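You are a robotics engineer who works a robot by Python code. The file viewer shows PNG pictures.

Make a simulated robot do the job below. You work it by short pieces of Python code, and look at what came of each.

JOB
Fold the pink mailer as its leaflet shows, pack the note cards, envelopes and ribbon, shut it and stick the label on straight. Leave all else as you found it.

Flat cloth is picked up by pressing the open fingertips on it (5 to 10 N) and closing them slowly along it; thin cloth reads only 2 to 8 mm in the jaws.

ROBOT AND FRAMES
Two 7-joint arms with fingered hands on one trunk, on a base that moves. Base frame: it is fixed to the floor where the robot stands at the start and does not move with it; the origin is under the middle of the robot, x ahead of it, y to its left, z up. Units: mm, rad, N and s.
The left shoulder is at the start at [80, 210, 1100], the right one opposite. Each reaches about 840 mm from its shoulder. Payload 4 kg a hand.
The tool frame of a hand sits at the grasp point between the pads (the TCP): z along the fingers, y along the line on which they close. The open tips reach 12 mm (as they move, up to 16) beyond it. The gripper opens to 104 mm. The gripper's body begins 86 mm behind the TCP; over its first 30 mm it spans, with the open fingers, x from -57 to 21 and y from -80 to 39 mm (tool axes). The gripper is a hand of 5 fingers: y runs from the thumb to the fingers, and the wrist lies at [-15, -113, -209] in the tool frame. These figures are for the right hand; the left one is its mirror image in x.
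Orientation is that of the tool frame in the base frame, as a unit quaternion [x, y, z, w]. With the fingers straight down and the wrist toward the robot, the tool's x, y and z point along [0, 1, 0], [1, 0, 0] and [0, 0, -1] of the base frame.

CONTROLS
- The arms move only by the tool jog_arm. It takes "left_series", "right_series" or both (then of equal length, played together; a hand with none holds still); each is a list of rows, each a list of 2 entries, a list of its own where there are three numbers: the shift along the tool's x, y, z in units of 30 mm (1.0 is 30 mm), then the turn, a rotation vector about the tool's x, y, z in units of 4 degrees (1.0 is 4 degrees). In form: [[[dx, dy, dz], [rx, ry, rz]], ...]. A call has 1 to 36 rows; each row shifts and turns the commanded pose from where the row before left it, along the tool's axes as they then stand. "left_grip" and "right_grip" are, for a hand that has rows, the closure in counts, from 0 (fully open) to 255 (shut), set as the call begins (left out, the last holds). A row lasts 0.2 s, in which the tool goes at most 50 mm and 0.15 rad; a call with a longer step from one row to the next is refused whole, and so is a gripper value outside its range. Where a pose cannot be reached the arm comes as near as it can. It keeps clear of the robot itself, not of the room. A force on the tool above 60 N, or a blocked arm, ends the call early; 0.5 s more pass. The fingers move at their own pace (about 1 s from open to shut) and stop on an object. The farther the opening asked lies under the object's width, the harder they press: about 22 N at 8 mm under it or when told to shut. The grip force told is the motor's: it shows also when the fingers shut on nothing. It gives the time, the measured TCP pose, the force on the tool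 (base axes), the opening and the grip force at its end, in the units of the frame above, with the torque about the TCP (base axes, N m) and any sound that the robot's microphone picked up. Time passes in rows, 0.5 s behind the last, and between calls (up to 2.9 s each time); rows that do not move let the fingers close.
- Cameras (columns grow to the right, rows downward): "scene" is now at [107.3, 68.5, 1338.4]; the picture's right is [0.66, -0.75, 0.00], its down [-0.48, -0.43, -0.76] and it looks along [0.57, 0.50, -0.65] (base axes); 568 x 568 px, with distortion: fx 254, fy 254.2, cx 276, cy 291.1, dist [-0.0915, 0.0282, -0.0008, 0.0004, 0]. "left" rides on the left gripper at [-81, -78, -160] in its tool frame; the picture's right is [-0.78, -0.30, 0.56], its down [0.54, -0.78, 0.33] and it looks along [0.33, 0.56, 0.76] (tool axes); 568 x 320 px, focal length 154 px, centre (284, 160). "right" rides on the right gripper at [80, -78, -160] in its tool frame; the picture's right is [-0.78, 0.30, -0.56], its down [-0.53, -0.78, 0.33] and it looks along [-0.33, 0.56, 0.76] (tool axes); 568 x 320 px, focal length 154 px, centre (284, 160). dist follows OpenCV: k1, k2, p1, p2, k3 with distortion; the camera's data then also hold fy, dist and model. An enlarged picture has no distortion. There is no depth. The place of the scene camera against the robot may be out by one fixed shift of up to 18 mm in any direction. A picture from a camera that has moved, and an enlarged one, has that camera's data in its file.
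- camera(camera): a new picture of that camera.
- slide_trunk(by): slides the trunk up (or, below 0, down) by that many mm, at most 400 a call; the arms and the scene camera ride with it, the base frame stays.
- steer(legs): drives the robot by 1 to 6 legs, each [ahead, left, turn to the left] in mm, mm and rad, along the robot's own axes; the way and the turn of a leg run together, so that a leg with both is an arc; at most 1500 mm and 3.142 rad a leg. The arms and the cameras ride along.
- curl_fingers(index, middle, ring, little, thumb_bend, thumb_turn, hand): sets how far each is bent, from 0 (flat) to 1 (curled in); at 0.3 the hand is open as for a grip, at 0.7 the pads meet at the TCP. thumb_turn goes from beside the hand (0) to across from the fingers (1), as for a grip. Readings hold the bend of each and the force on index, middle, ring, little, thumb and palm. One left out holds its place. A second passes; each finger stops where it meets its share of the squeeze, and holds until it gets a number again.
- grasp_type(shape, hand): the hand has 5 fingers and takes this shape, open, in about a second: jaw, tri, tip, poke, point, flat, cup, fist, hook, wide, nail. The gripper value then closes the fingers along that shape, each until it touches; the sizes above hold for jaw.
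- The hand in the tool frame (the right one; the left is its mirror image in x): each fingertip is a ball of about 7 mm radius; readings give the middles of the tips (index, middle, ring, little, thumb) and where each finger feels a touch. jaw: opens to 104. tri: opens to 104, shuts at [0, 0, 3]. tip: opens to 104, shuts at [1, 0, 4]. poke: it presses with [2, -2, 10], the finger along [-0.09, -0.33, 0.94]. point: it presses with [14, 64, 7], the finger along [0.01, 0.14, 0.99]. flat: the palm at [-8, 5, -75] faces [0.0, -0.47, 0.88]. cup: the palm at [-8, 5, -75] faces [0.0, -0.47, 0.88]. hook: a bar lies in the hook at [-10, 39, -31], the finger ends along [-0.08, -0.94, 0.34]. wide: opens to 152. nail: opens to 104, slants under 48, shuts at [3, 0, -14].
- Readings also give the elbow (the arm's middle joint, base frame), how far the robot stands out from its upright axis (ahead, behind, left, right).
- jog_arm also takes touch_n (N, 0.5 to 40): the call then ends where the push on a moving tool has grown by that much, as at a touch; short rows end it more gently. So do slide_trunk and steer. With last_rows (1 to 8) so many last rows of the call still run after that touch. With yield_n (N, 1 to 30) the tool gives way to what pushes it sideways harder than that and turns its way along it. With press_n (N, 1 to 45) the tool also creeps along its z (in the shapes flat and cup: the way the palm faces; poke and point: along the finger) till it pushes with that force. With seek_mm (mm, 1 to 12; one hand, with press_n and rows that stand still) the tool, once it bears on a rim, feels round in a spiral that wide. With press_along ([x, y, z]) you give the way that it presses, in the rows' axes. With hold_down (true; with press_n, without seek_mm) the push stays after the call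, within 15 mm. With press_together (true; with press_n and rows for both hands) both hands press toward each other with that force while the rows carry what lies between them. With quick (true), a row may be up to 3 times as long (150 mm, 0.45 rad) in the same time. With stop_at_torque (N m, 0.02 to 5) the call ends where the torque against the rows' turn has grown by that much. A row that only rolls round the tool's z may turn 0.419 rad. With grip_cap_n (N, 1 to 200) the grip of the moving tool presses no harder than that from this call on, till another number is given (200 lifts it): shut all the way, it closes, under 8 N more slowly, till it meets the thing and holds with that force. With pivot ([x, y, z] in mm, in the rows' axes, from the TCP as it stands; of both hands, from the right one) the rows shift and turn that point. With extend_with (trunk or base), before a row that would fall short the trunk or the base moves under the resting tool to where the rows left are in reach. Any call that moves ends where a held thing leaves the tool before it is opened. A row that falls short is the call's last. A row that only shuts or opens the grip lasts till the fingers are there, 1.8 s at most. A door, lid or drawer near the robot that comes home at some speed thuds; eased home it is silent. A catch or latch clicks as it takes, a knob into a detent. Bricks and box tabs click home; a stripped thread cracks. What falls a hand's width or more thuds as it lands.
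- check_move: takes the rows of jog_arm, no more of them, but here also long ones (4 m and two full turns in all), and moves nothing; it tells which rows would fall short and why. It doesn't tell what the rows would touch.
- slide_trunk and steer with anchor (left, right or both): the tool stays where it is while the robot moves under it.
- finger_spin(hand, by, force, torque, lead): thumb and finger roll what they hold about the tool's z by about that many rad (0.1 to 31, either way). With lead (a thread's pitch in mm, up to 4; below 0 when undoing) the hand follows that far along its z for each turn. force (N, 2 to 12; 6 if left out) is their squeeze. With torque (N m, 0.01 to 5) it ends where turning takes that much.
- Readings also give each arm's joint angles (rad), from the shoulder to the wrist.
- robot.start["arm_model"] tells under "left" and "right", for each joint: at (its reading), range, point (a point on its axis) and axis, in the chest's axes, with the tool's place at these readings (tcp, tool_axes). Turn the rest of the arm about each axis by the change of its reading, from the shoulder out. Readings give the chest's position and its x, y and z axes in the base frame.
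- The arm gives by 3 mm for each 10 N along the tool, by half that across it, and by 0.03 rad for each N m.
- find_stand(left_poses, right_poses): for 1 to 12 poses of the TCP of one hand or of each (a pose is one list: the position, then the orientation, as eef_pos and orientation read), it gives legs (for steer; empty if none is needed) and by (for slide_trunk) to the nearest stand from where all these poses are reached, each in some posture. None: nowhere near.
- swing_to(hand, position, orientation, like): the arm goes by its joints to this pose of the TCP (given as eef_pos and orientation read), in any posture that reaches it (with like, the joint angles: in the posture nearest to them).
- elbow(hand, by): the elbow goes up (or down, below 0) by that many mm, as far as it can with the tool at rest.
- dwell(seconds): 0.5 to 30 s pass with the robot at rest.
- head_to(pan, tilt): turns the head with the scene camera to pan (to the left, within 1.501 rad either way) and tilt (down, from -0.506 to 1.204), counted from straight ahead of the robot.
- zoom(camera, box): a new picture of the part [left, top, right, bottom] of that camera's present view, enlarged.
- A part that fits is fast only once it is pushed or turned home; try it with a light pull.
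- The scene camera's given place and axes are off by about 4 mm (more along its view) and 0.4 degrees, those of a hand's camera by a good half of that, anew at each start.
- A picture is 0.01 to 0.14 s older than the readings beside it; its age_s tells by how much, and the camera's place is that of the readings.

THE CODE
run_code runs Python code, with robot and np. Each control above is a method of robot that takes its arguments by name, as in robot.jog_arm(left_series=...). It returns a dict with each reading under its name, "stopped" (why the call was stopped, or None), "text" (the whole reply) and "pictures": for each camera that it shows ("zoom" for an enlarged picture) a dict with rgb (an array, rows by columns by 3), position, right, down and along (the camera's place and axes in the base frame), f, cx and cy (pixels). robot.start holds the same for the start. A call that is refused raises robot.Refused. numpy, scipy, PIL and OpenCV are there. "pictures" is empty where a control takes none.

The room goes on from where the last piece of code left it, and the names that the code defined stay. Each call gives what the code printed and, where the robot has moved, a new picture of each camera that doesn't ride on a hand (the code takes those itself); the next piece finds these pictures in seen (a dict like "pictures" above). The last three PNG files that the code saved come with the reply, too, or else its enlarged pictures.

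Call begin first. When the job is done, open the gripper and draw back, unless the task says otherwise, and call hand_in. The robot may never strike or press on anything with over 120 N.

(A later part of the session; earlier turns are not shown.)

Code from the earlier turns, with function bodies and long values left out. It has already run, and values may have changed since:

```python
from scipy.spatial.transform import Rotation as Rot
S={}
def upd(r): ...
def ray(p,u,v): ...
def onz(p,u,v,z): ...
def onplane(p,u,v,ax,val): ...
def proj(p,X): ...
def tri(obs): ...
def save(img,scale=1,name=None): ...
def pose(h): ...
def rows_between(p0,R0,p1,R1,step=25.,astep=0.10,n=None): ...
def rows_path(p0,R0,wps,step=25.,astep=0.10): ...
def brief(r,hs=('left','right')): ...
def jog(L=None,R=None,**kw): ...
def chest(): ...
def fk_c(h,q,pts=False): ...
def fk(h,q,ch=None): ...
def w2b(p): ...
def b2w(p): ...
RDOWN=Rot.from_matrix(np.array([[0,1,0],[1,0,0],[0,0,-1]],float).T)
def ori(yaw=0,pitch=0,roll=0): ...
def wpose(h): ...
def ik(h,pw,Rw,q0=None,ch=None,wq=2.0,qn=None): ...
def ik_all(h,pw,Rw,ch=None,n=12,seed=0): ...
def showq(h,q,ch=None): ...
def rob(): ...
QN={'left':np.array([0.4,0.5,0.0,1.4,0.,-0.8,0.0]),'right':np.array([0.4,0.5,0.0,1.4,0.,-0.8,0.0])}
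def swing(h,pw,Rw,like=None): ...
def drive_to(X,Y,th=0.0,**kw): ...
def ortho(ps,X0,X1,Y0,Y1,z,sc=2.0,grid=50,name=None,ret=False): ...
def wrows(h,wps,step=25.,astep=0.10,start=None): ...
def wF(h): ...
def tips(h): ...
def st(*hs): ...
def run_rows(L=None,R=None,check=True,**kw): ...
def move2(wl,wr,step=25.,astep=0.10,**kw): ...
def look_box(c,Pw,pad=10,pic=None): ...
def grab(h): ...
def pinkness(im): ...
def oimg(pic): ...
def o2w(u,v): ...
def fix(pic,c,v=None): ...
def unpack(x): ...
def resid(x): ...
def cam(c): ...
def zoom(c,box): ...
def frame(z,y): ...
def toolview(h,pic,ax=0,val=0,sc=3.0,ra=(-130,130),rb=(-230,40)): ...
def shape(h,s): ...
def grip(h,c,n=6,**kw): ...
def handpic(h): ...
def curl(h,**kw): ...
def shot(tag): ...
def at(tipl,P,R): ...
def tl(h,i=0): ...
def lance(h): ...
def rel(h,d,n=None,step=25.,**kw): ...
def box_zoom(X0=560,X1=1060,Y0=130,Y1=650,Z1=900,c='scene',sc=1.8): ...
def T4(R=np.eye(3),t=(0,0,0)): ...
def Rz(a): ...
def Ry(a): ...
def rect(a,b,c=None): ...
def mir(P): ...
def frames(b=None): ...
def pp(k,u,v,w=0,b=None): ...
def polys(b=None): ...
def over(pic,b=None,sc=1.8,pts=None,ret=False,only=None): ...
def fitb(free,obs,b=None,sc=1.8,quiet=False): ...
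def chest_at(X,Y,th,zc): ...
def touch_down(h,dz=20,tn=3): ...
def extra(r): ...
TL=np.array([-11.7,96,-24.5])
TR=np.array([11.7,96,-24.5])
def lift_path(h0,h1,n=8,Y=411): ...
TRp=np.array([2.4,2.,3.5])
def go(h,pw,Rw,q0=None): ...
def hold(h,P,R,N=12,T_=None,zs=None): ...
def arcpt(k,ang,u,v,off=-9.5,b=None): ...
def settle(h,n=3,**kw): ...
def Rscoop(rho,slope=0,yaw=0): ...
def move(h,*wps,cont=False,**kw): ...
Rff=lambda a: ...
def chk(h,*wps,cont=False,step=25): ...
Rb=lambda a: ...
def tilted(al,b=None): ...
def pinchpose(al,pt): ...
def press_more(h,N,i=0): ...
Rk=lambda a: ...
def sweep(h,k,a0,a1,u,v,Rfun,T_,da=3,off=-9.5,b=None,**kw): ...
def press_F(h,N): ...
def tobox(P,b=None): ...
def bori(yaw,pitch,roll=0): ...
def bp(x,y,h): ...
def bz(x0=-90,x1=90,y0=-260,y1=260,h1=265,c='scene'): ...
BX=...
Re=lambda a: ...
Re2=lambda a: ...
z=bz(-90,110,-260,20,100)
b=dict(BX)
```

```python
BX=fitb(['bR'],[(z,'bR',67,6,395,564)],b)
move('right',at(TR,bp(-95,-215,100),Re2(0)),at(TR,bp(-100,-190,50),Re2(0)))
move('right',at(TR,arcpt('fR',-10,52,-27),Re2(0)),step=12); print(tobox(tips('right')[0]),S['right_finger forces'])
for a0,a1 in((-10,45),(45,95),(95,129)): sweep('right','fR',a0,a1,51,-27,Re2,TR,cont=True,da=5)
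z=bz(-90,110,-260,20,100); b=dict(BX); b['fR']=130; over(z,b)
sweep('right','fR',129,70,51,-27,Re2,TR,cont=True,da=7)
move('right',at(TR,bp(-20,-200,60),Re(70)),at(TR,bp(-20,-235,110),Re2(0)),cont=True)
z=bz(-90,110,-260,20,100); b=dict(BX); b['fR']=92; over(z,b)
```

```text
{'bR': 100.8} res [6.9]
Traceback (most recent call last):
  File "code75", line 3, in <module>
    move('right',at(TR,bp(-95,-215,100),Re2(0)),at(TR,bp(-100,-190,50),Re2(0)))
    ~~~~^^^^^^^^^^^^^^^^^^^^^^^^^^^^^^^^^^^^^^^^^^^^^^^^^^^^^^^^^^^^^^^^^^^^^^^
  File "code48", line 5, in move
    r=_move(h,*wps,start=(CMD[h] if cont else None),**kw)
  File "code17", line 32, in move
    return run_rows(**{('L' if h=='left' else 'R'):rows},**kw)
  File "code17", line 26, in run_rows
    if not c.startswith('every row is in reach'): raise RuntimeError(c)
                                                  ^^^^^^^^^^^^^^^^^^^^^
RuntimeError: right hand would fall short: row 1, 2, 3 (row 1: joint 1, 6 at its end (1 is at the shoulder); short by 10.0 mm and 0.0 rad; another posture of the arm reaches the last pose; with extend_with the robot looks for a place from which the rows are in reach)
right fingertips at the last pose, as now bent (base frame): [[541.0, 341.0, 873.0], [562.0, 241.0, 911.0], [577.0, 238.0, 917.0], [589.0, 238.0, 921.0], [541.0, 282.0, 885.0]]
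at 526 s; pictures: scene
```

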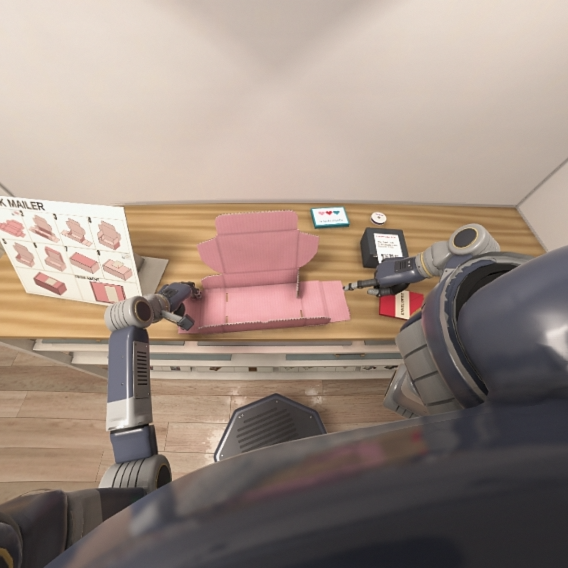

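```python
st('right')
Re2=lambda a: bori(np.interp(a,[0,50,140],[65,80,90]),6)
ok=chk('right',at(TR,bp(-30,-215,100),Re2(0)),at(TR,bp(-95,-215,80),Re2(0)),at(TR,bp(-100,-190,45),Re2(0)),*[at(TR,arcpt('fR',a_,51,-27),Re2(a_)) for a_ in range(-10,135,8)])
if ok:
    move('right',at(TR,bp(-30,-215,100),Re2(0)),at(TR,bp(-95,-215,80),Re2(0)),at(TR,bp(-100,-190,45),Re2(0)))
    move('right',at(TR,arcpt('fR',-10,52,-27),Re2(0)),step=12); print(tobox(tips('right')[0]),S['right_finger forces'])
    for a0,a1 in((-10,45),(45,95),(95,129)): sweep('right','fR',a0,a1,51,-27,Re2,TR,cont=True,da=5)
    z=bz(-90,110,-260,20,100); b=dict(BX); b['fR']=130; over(z,b)
    sweep('right','fR',129,70,51,-27,Re2,TR,cont=True,da=7)
    move('right',at(TR,bp(-20,-200,60),Re2(70)),at(TR,bp(-20,-235,90),Re2(0)),cont=True)
    z=bz(-90,110,-260,20,100); b=dict(BX); b['fR']=92; over(z,b)
```

```text
right: p=[676.3  71.7 916.1] z=[-0.03 -0.07 -1.  ] y=[ 0.26  0.96 -0.08] F=[-1.1  0.1  0.2] w=45.7 q=[ 1.71  0.35 -0.78  1.72  0.89 -2.01 -1.52] ff=[0.0, 0.0, 0.0, 0.0, 0.0, 0.1]
28 right hand would fall short: row 4, 5, 6 (row 4: joint 1, 6 at its end (1 is at the shoulder); short by 13.0 mm and 0.0 rad; another posture of the arm reaches the last pose; with extend_with the robot looks for a place from which the rows are in reach)
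at 526 s; pictures: scene
```

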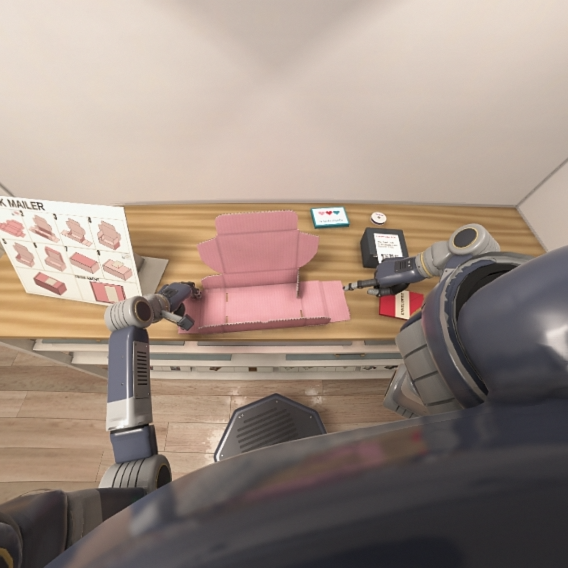

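```python
rel('left',[0,0,90],n=8); rel('left',[-60,0,0],n=3)
rel('right',[0,30,30],n=3,check=False)
drive_to(215,375,0.1); upd(robot.slide_trunk(by=1310-S['chest position'][2])); upd(robot.head_to(pan=-0.1,tilt=1.02)); st()
Pc=pp('base',0,215); Rs=bori(-20,0)
move('left',(Pc+[-40,0,110],Rs),(Pc+[0,0,90],Rs),(Pc+[0,0,20],Rs),step=15); touch_down('left',16,3); press_F('left',22)
ok=chk('right',at(TR,bp(-95,-235,90),Re2(0)),at(TR,bp(-100,-190,45),Re2(0)),*[at(TR,arcpt('fR',a_,51,-27),Re2(a_)) for a_ in range(-10,135,8)])
z=bz(); over(z)
```

```text
robot (array([217.18, 383.9 ]), 0.09799999999999998) None
 left: p=[623.4 521.7 932.4] z=[ 0. -0. -1.] y=[ 0.86 -0.51  0.  ] F=[0.8 0.6 0.1] w=86.9 q=[-0.12  0.02 -0.01  1.95  0.3  -1.39 -0.47] ff=[0.0, 0.0, 0.1, 0.0, 0.0, 0.0]
 right: p=[547.   32.6 969.7] z=[-0.04 -0.06 -1.  ] y=[ 0.52  0.85 -0.07] F=[ 0.7  1.5 -0.8] w=45.7 q=[ 1.75  0.41 -0.92  1.84  1.   -2.01 -1.32] ff=[0.0, 0.0, 0.0, 0.0, 0.0, 0.1]
  >> stopped in row 11 (left hand): the force on the tool changed by as much as was asked; the commanded pose now lies on the row's line, as far along as the tool got
left [0.0, 11.4, 0.1, 0.0, 10.5, 0.0] [-3.55 -0.48 21.4 ]
28 every row is in reach
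at 545 s; pictures: scene, im0074.png
```

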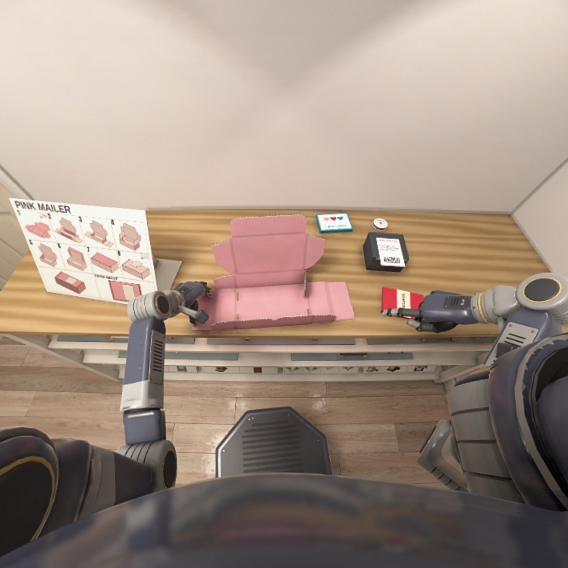

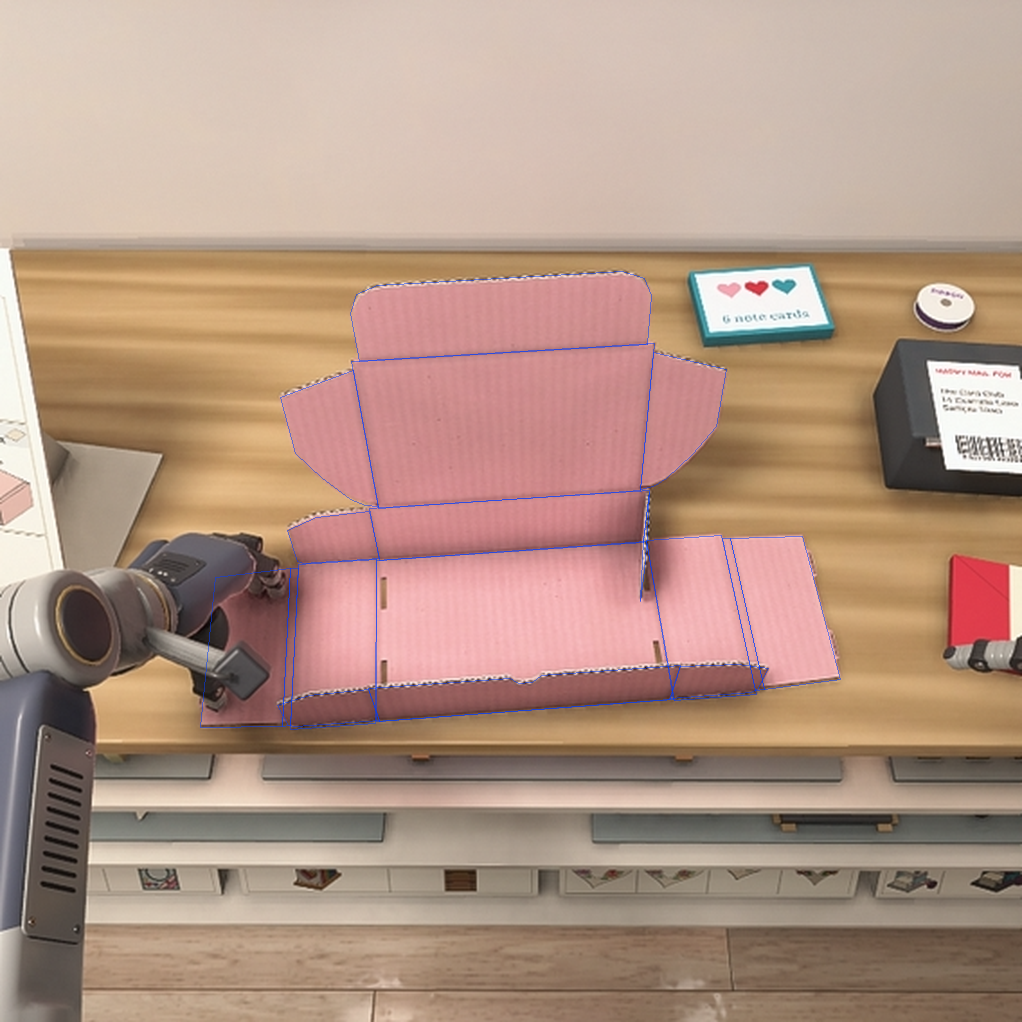

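```python
move('right',at(TR,bp(-95,-235,90),Re2(0)),at(TR,bp(-100,-190,45),Re2(0)))
move('right',at(TR,arcpt('fR',-10,52,-27),Re2(0)),step=12); print(tobox(tips('right')[0]),S['right_finger forces'])
for a0,a1 in((-10,45),(45,95),(95,129)): sweep('right','fR',a0,a1,51,-27,Re2,TR,cont=True,da=5)
z=bz(-90,110,-260,20,100); b=dict(BX); b['fR']=130; over(z,b)
sweep('right','fR',129,70,51,-27,Re2,TR,cont=True,da=7)
move('right',at(TR,bp(-20,-200,60),Re2(70)),at(TR,bp(-20,-235,90),Re2(0)),cont=True)
z=bz(-90,110,-260,20,100); b=dict(BX); b['fR']=92; over(z,b)
```

```text
[ -90.99 -159.62   24.91] [0.0, 0.0, 0.0, 0.1, 0.0, 0.1]
fR 45 tip [660.8 228.4 852.7] ff [0.0, 10.9, 0.0, 0.0, 8.0, 0.0] [0.7, 0.0, 0.0, 0.0, 0.0, 0.0] F [-0.9 -1.2  0.3]
fR 95 tip [685.5 270.  859.7] ff [0.0, 11.9, 0.1, 0.0, 7.4, 0.0] [0.6, 0.0, 0.1, 0.0, 0.1, 0.0] F [-1.1 -0.5 -0.2]
fR 129 tip [668.7 292.1 846.2] ff [0.1, 11.6, 0.0, 0.0, 8.2, 0.0] [1.1, 0.0, 0.0, 0.1, 0.1, 0.0] F [ 0.8 -0.5  0.6]
fR 70 tip [677.9 244.6 850.8] ff [0.0, 12.0, 0.1, 0.1, 7.5, 0.1] [0.1, 0.0, 0.1, 0.0, 0.0, 0.0] F [0.5 0.3 0. ]
at 562 s; pictures: scene, im0075.png, im0076.png
```

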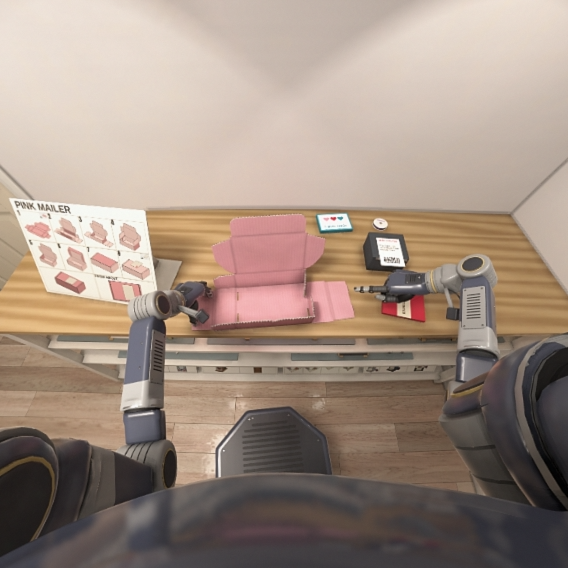

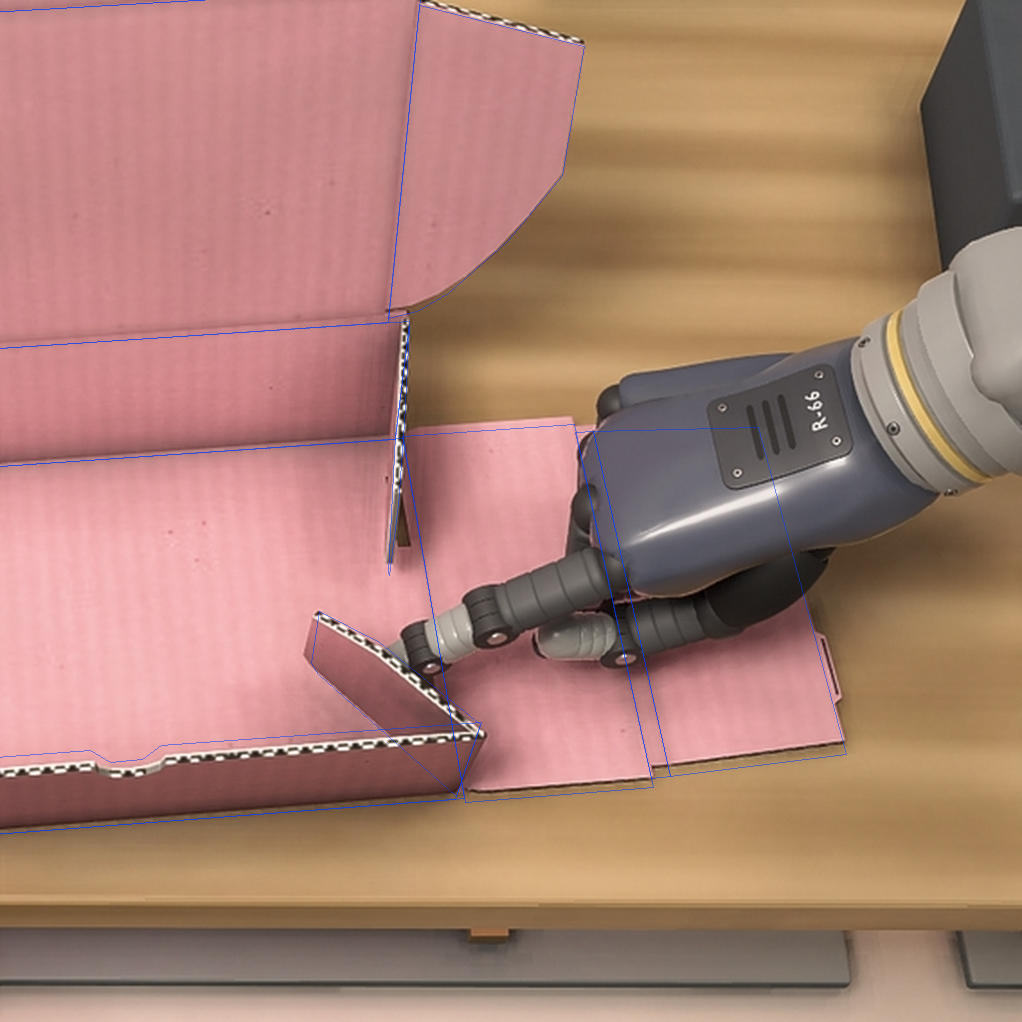

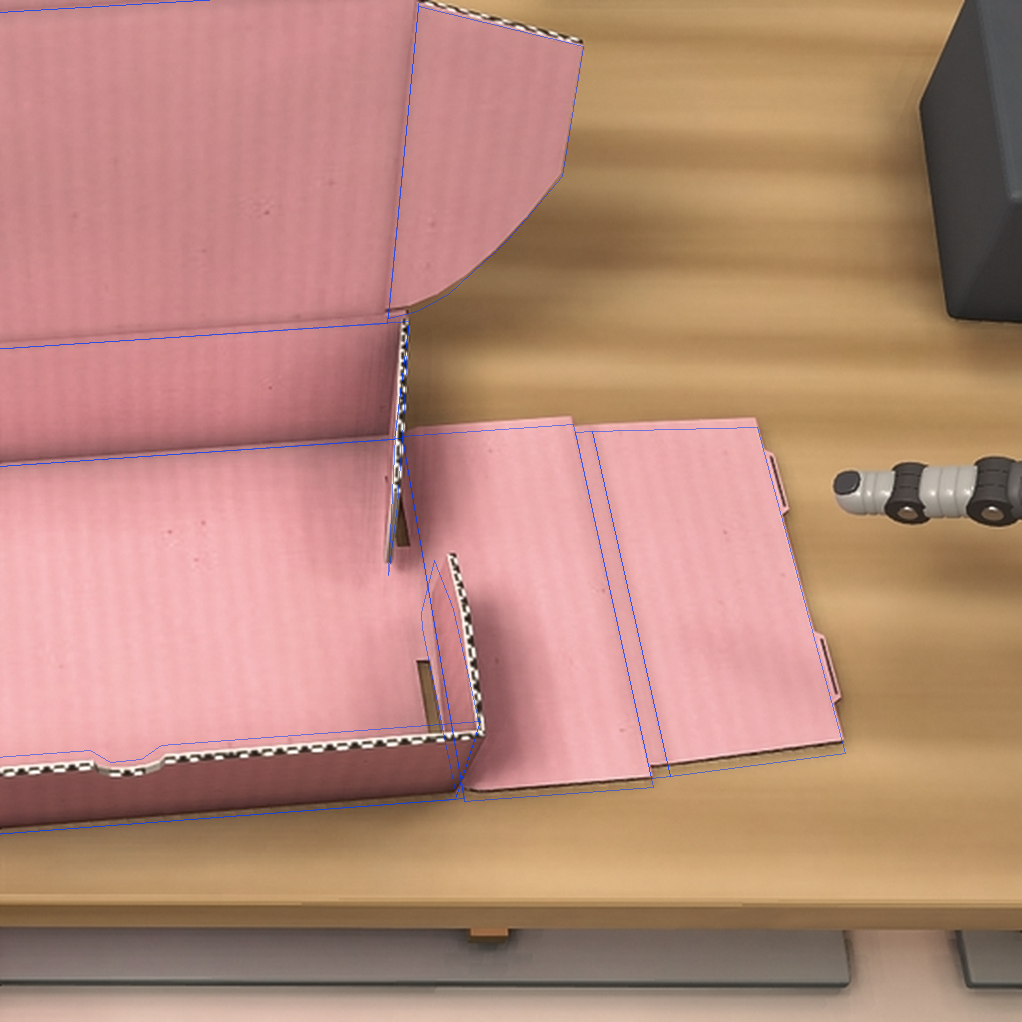

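```python
BX=fitb(['x','y','yaw','front','fR','bR'],[(z,'iR',61,66.5,756,418),(z,'iR',61,-66.5,842,741),(z,'sR',64,73.5,571,417),(z,'sR',64,-73.5,651,777),(z,'front',63,110.5,482,733),(z,'front',63,11,163,760),(z,'fR',67,-45,452,554),(z,'bR',67,6,388,562)],b)
rel('left',[0,0,90],n=8); move('left',([560,480,1000],ori(-10,20)))
move('right',at(TR,[560,60,960],ori(50,15)))
ps=cam('scene')
zl=zoom('scene',[100,190,220,320]); save(zl,1.5)
ze=zoom('scene',[340,215,450,335]); save(ze,1.5)
```

```text
{'x': 699.0, 'y': 384.1, 'yaw': 4.7, 'front': 80.5, 'fR': 88.3, 'bR': 100.6} res [1.1 1.1 2.3 1.2 1.6 1.5 0.4 2.5]
at 568 s; pictures: scene, im0077.png, im0078.png
```

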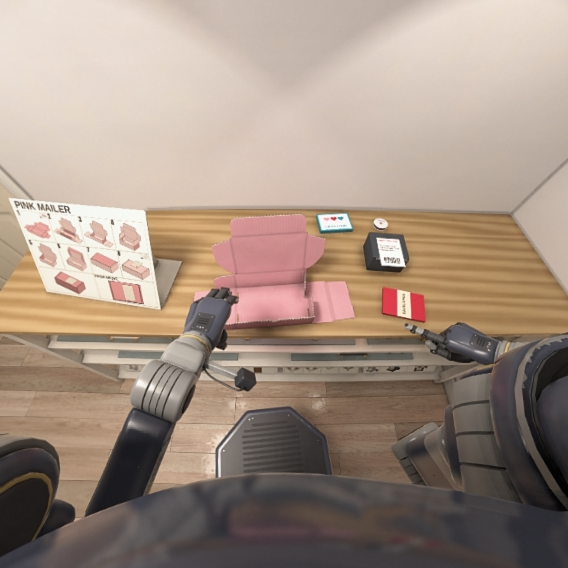

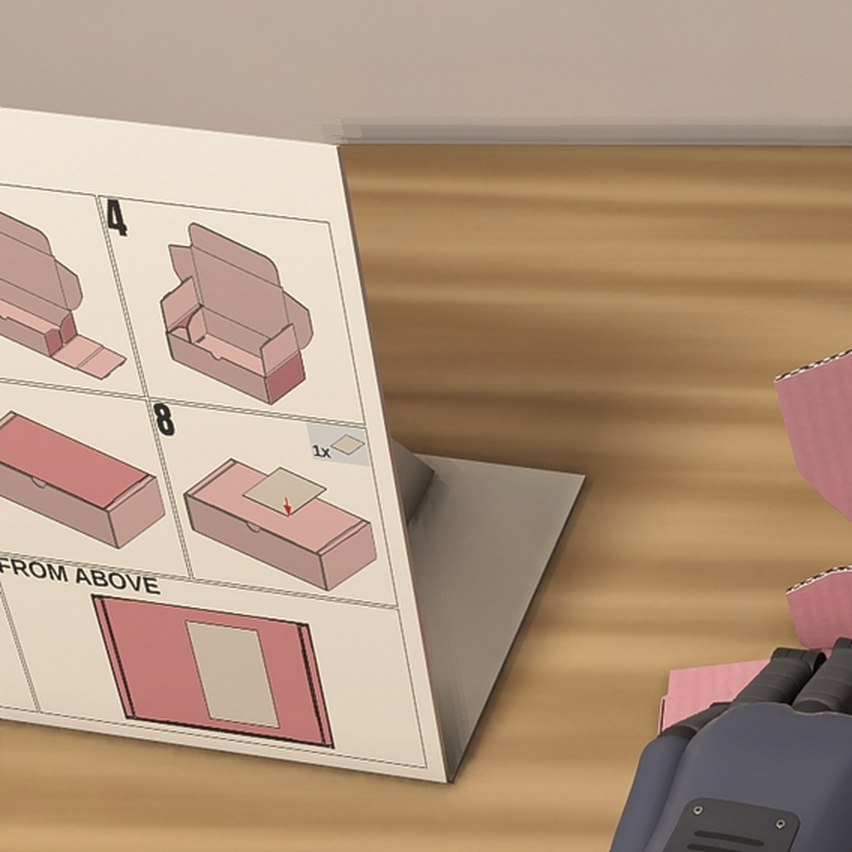

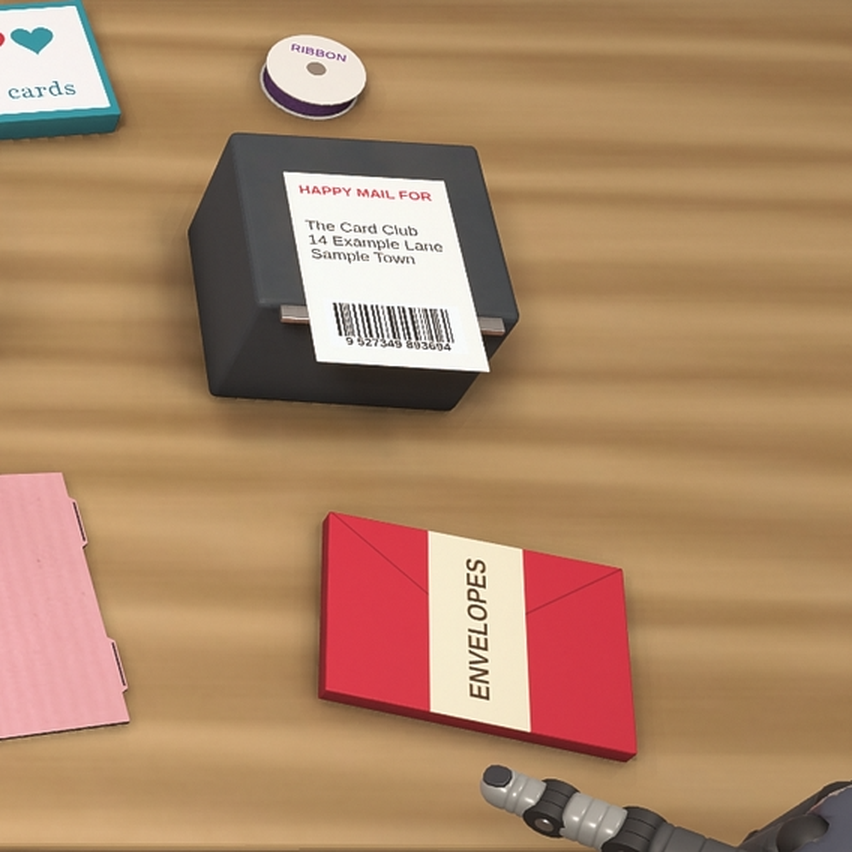

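```python
ZT=819.8
def wz(pic,u,v,z,sc=1.8): return b2w(onz(pic,u/sc-.5,v/sc-.5,z))
A=wz(zl,450,781,ZT,1.5); B_=wz(zl,586,476,ZT,1.5); print('leaflet foot',A,B_)
o,d=ray(zl,339/1.5,146/1.5); o=b2w(o); d=b2w(d); nn=np.cross(B_-A,[0,0,1]); print('top',o+d*((A-o)@nn)/(d@nn))
print('env',[wz(ze,*q,ZT,1.5).round() for q in((319,697),(628,761))],[wz(ze,*q,ZT+8,1.5).round() for q in((329,512),(623,569),(637,752),(326,689))])
print('printer',[wz(ze,*q,ZT,1.5).round() for q in((211,396),(452,411))],[wz(ze,*q,ZT+77,1.5).round() for q in((316,361),(489,372),(284,172),(444,180))])
grip('left',165)
def pinchF(b): return pp('front',40,0,0,b=b),ori(b['yaw'],0)*RDOWN.inv()*Rot.from_euler('y',-(98-b['front']),degrees=True)*Rot.from_euler('x',-15,degrees=True)*RDOWN
P_,R_=pinchF(BX)
move('left',(P_+[-10,20,75],R_)); move('left',(P_,R_),step=10,touch_n=4)
grip('left',255,n=8,grip_cap_n=8); st('left')
b=dict(BX); b.update(x=646,y=322,yaw=0)
P2,R2=pinchF(b)
move('left',(P2+[0,0,0.5],R2),step=5,astep=0.01); st('left')
grip('left',165); move('left',(P2+[-10,15,75],R2),step=12); move('left',([520,520,960],ori(-10,20)))
BX=b; z=bz(); over(z)
```

```text
leaflet foot [680.98 732.22 819.8 ] [870.38 702.34 819.8 ]
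top [ 829.41  708.81 1082.58]
env [array([666.,  46., 820.]), array([635., -82., 820.])] [array([759.,  24., 828.]), array([ 728., -105.,  828.]), array([636., -82., 828.]), array([666.,  46., 828.])]
printer [array([833.,  63., 820.]), array([824., -54., 820.])] [array([796.,  47., 897.]), array([790., -29., 897.]), array([910.,  37., 897.]), array([905., -39., 897.])]
 left: p=[619.2 377.1 859.8] z=[ 0.31 -0.23 -0.92] y=[0.95 0.08 0.3 ] F=[0.3 0.1 0.3] w=0.6 q=[-0.03 -0.2  -0.7   1.65 -0.78 -0.67  1.11] ff=[5.3, 0.4, 0.8, 0.7, 7.3, 0.1]
 left: p=[566.9 321.7 864.6] z=[ 0.29 -0.26 -0.92] y=[ 0.95 -0.    0.3 ] F=[-0.1  0.   0.8] w=0.7 q=[-0.09 -0.23 -0.85  1.65 -0.91 -0.75  1.24] ff=[5.6, 0.4, 0.4, 0.2, 6.6, 0.1]
at 590 s; pictures: scene, im0079.png
```

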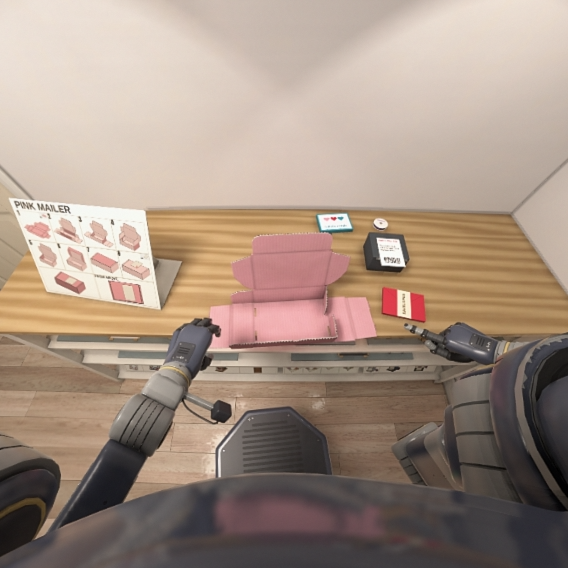

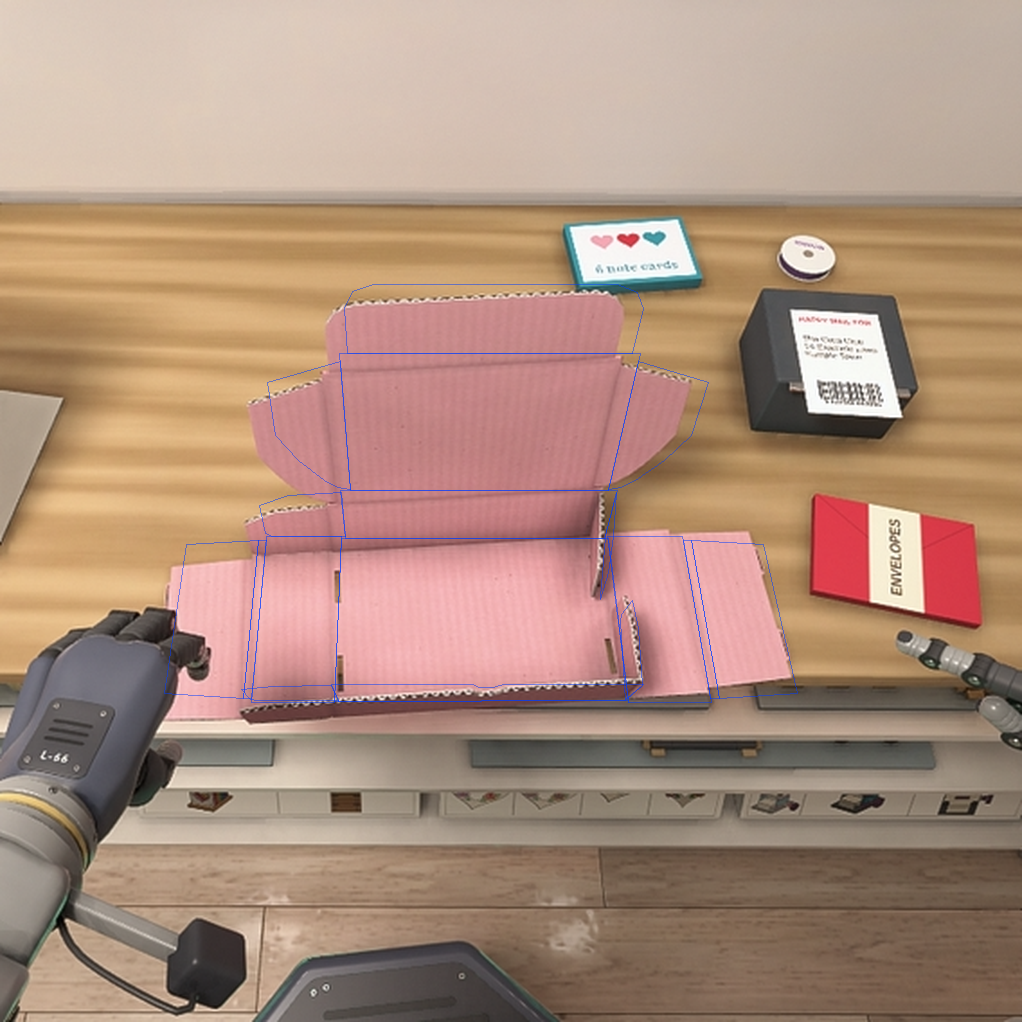

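```python
BX=fitb(['x','y','yaw','front','back'],[(z,'iR',61,66.5,749,532),(z,'iR',61,-66.5,792,677),(z,'iL',61,-66.5,171,567),(z,'dL',53,-114,247,405),(z,'dR',53,114,691,380),(z,'front',63,110.5,641,681),(z,'fL',67,45,241,708),(z,'bL',67,-45,244,521),(z,'sR',64,73.5,668,530)])
move('left',([540,480,1000],ori(-10,20)))
drive_to(175,330,0.0); upd(robot.head_to(pan=0,tilt=1.0))
lance('left')
move('right',([560,90,1000],ori(25,15))); shape('right','jaw'); grip('right',65,grip_cap_n=200); print(S['right_fingertips'])
Pc=bp(10,-205,0); Rs=bori(15,0)
move('right',(Pc+[0,0,100],Rs),(Pc+[0,0,20],Rs),step=15); touch_down('right',16,3); press_F('right',20); print(tips('right'))
ReL=lambda a: bori(-np.interp(a,[0,60,140],[82,78,58]),0)
for a_ in(-10,60,135):
    P_,R_=at(TL,arcpt('bL',a_,51,-27),ReL(a_)); q,e,er=ik('left',P_,R_,QN['left']); print(round(e,1),end=' '); showq('left',q)
z=bz(); over(z)
```

```text
{'x': 642.3, 'y': 327.9, 'yaw': 3.8, 'front': 80.5, 'back': 85.0} res [0.9 1.1 1.9 1.1 0.7 1.6 2.  2.2 1.1]
robot (array([172.67, 331.07]), -0.0030000000000000027) None
[[6.1, 45.2, 4.4], [-9.7, 45.9, 3.6], [-26.4, 46.9, 0.1], [-43.0, 47.4, -13.9], [0.1, -46.2, 3.9]]
  >> stopped in row 11 (right hand): the force on the tool changed by as much as was asked; the commanded pose now lies on the row's line, as far along as the tool got
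right [0.0, 9.0, 0.0, 0.0, 9.6, 0.0] [-1.42  1.63 18.7 ]
[[708.71 143.76 830.02]
 [714.23 127.16 830.92]
 [720.53 113.47 834.53]
 [726.09  97.91 848.63]
 [624.59 108.62 830.45]]
0.0 left [ 0.34  0.74  0.    0.62  0.64 -1.48 -1.8 ] elbow [ 427.  604. 1075.] wrist [ 707.  703. 1033.]
0.0 left [ 0.43  0.45 -0.13  1.08  0.7  -1.56 -1.63] elbow [ 350.  591. 1031.] wrist [ 637.  683. 1038.]
0.0 left [ 0.32  0.16 -0.17  1.43  0.62 -1.32 -1.19] elbow [ 276.  554. 1011.] wrist [ 572.  599. 1038.]
at 615 s; pictures: scene, im0080.png
```

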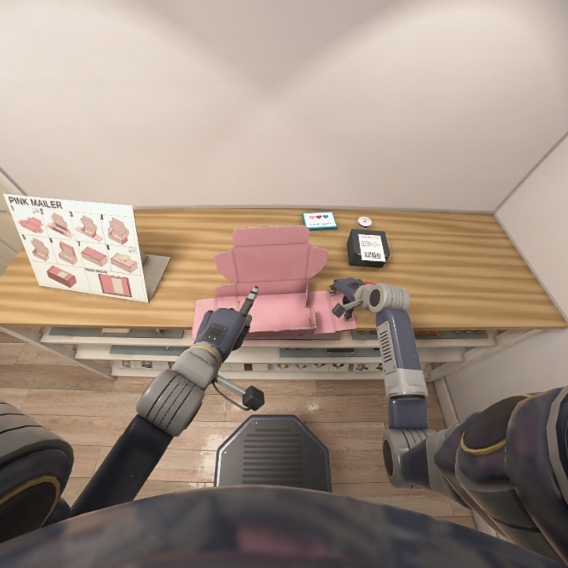

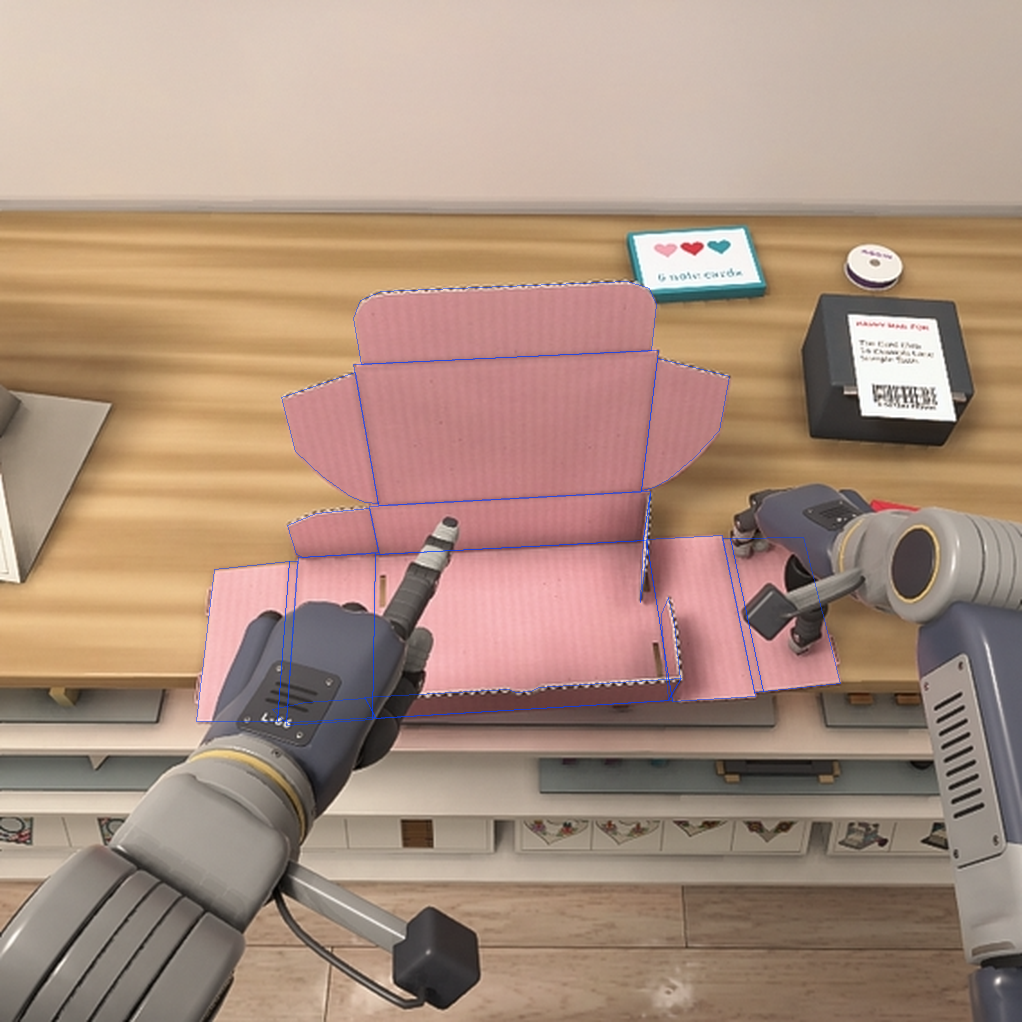

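```python
ReL=lambda a: bori(-np.interp(a,[0,60,140],[68,72,58]),2)
move('left',at(TL,bp(0,200,130),bori(-35,10)),at(TL,bp(40,205,85),bori(-55,4)),at(TL,bp(98,205,55),ReL(0)))
move('left',at(TL,arcpt('bL',-20,55,-27),ReL(0)),step=12); print(tobox(tips('left')[0]),S['left_finger forces'])
for a0,a1 in((-20,45),(45,95),(95,133)): sweep('left','bL',a0,a1,51,-27,ReL,TL,cont=True,da=5)
z=bz(-90,110,-20,260,100); b=dict(BX); b['bL']=133; over(z,b)
sweep('left','bL',133,70,51,-27,ReL,TL,cont=True,da=7)
move('left',at(TL,bp(0,200,60),ReL(70)),at(TL,bp(-20,215,90),bori(-60,6)),cont=True)
z=bz(-90,110,-20,260,100); b=dict(BX); b['bL']=92; over(z,b)
```

```text
[101.67 159.79  25.63] [0.0, 0.0, 0.0, 0.0, 0.0, 0.0]
bL 45 tip [678.3 485.1 848.8] ff [1.2, 0.0, 0.0, 0.0, 0.1, 0.0] [6.1, 5.1, 0.1, 0.0, 8.0, 0.1] F [1.  0.9 0.5]
bL 95 tip [656.7 442.  853.8] ff [0.7, 0.0, 0.0, 0.0, 0.0, 0.0] [4.4, 6.9, 0.0, 0.1, 7.5, 0.0] F [-0.1 -0.1 -0.4]
bL 133 tip [666.8 411.8 852.7] ff [0.9, 0.1, 0.0, 0.1, 0.1, 0.0] [3.8, 6.9, 0.0, 0.0, 7.9, 0.0] F [-0.6  1.  -0.4]
bL 70 tip [662.  466.7 852.4] ff [0.0, 0.0, 0.0, 0.1, 0.0, 0.0] [4.0, 6.6, 0.0, 0.0, 8.1, 0.0] F [-0.6 -0.3  0.1]
at 634 s; pictures: scene, im0081.png, im0082.png
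```

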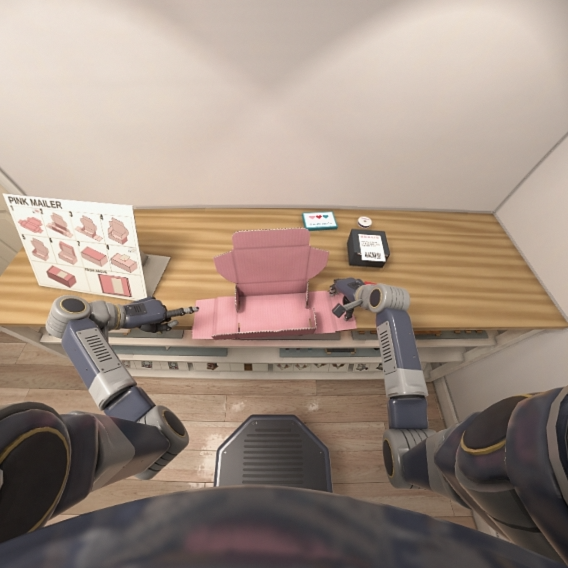

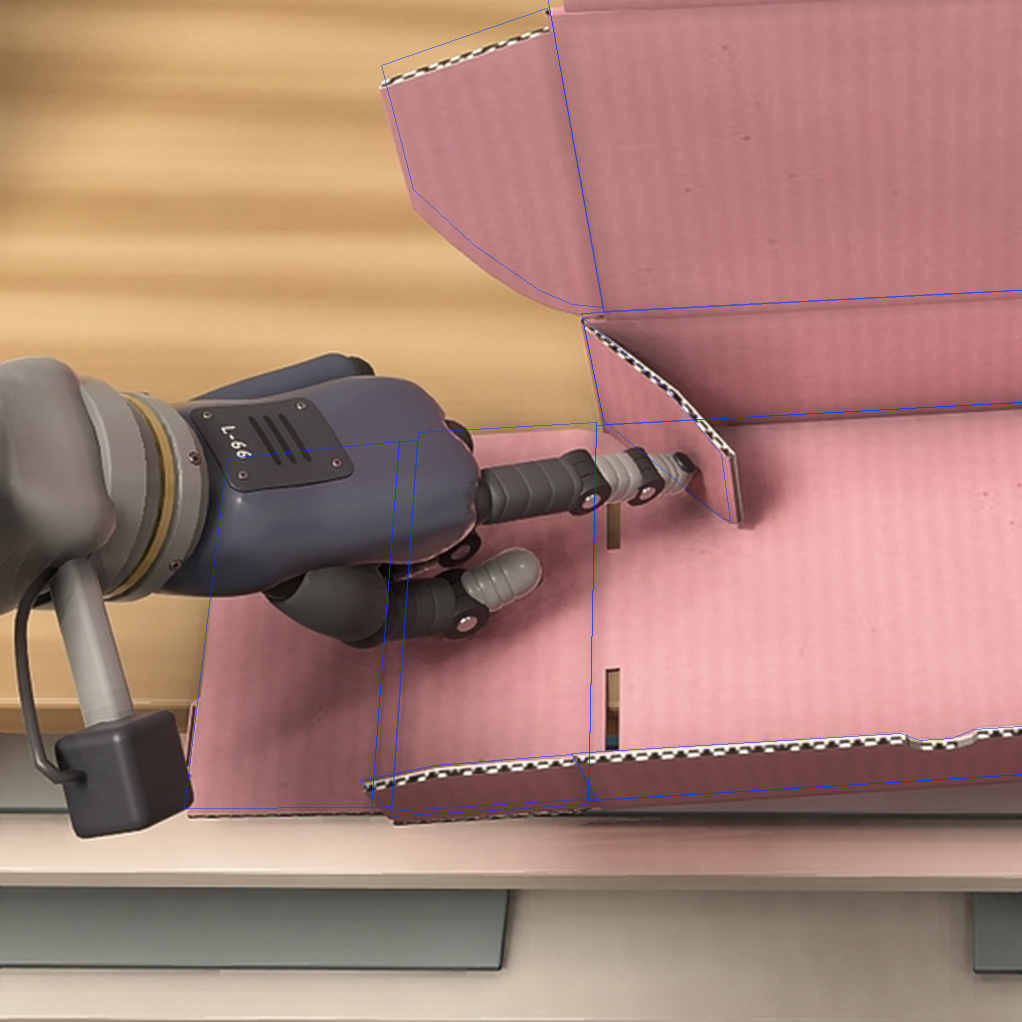

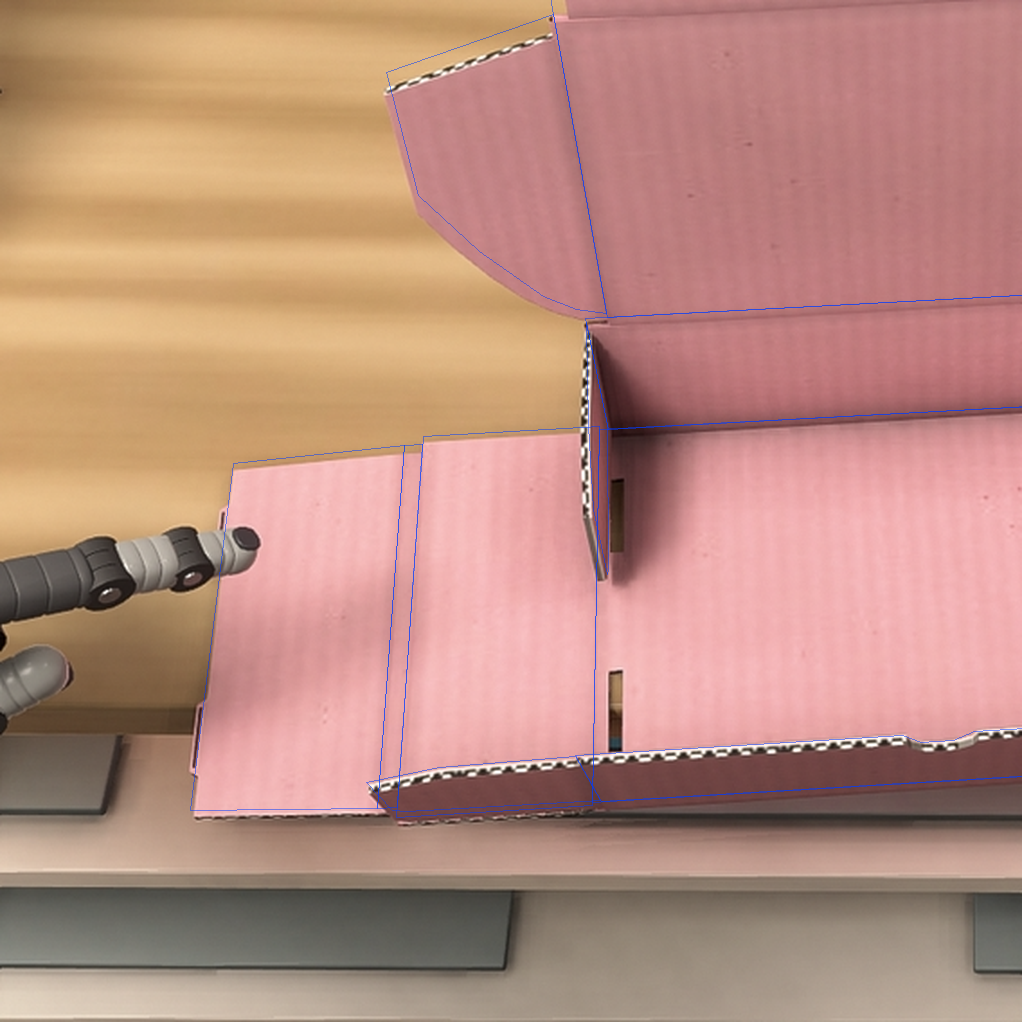

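```python
BX.update(bL=92,back=86.5,x=641.3,yaw=4.1)
ReL2=lambda a: bori(-np.interp(a,[0,50,140],[65,80,88]),6)
move('left',at(TL,bp(-100,215,85),ReL2(0)),at(TL,bp(-102,190,45),ReL2(0)))
move('left',at(TL,arcpt('fL',-12,52,27),ReL2(0)),step=12); print(tobox(tips('left')[0]),S['left_finger forces'])
for a0,a1 in((-12,45),(45,95),(95,133)): sweep('left','fL',a0,a1,51,27,ReL2,TL,cont=True,da=5)
sweep('left','fL',133,70,51,27,ReL2,TL,cont=True,da=7)
move('left',at(TL,bp(-20,200,60),ReL2(70)),at(TL,bp(-60,235,90),bori(-50,10)),cont=True)
BX['fL']=92; z=bz(-90,110,-260,260,100); over(z)
```

```text
[-93.27 154.92  28.13] [0.0, 0.0, 0.0, 0.1, 0.1, 0.0]
fL 45 tip [583.5 473.8 859.5] ff [1.1, 0.0, 0.1, 0.1, 0.0, 0.1] [3.2, 7.1, 0.0, 0.0, 8.0, 0.0] F [-0.6  0.2 -0.8]
fL 95 tip [610.9 440.8 858. ] ff [0.8, 0.0, 0.0, 0.0, 0.0, 0.0] [3.4, 7.3, 0.0, 0.0, 7.9, 0.0] F [0.2 1.2 0.7]
fL 133 tip [603.6 407.1 853.6] ff [0.9, 0.1, 0.1, 0.0, 0.0, 0.1] [3.5, 7.2, 0.0, 0.0, 8.2, 0.0] F [-0.3  0.7 -0.1]
fL 70 tip [599.3 460.9 859.9] ff [0.1, 0.0, 0.0, 0.0, 0.0, 0.1] [3.4, 7.4, 0.1, 0.0, 7.8, 0.1] F [ 0.9 -0.6  0.9]
at 649 s; pictures: scene, im0083.png
```

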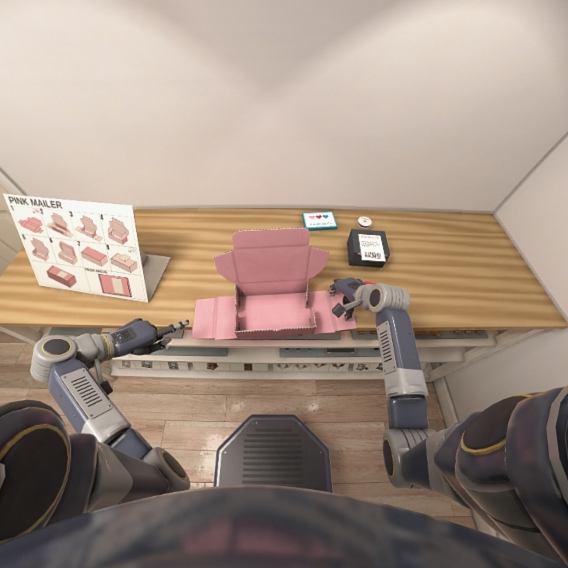

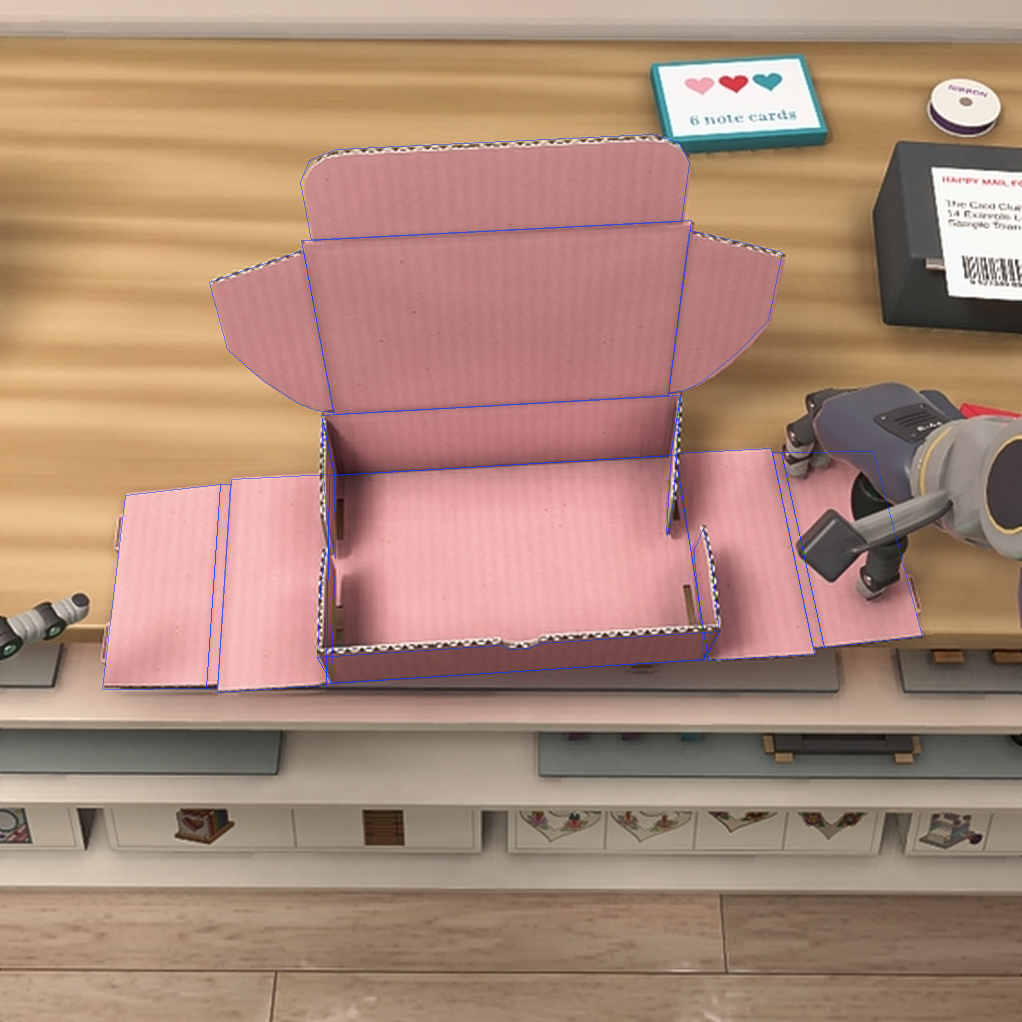

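```python
Rn=bori(-20,30)
move('left',at(TL,bp(-125,150,80),Rn),at(TL,bp(-115,50,50),Rn))
sweep('left','front',68,93,48,-50,lambda a:Rn,TL,da=3)
move('left',at(TL,bp(-115,50,50),Rn),step=6,cont=True); move('left',at(TL,bp(-130,215,50),bori(-5,36)))
rel('right',[0,0,100],n=8); shape('right','poke')
RRh=bori(72,18)
move('right',at(TRp,bp(-12,-120,130),bori(50,18)),at(TRp,bp(-12,-30,110),RRh)); 
z=bz(-90,110,-260,260,100); over(z); st()
```

```text
front 93 tip [561.  370.  871.4] ff [1.5, 0.1, 0.0, 0.0, 0.0, 0.0] [1.4, 7.8, 0.0, 0.0, 8.4, 0.0] F [-0.7 -0.1 -0.4]
 left: p=[435.6 544.  794.5] z=[ 0.58 -0.01 -0.81] y=[ 0.81 -0.02  0.58] F=[ 0.6 -0.2  0.6] w=47.3 q=[ 0.35 -0.8   0.11  1.49  2.41 -0.72 -2.61] ff=[0.1, 0.0, 0.0, 0.1, 0.0, 0.0]
 right: p=[634.5 292.3 934.6] z=[ 0.07  0.3  -0.95] y=[0.23 0.92 0.31] F=[-0.2  0.5  0.9] w=0.0 q=[ 0.71  0.41 -0.96  1.5   1.19 -1.27 -1.13] ff=[0.0, 0.0, 0.0, 0.0, 0.0, 0.0]
at 665 s; pictures: scene, im0084.png
```

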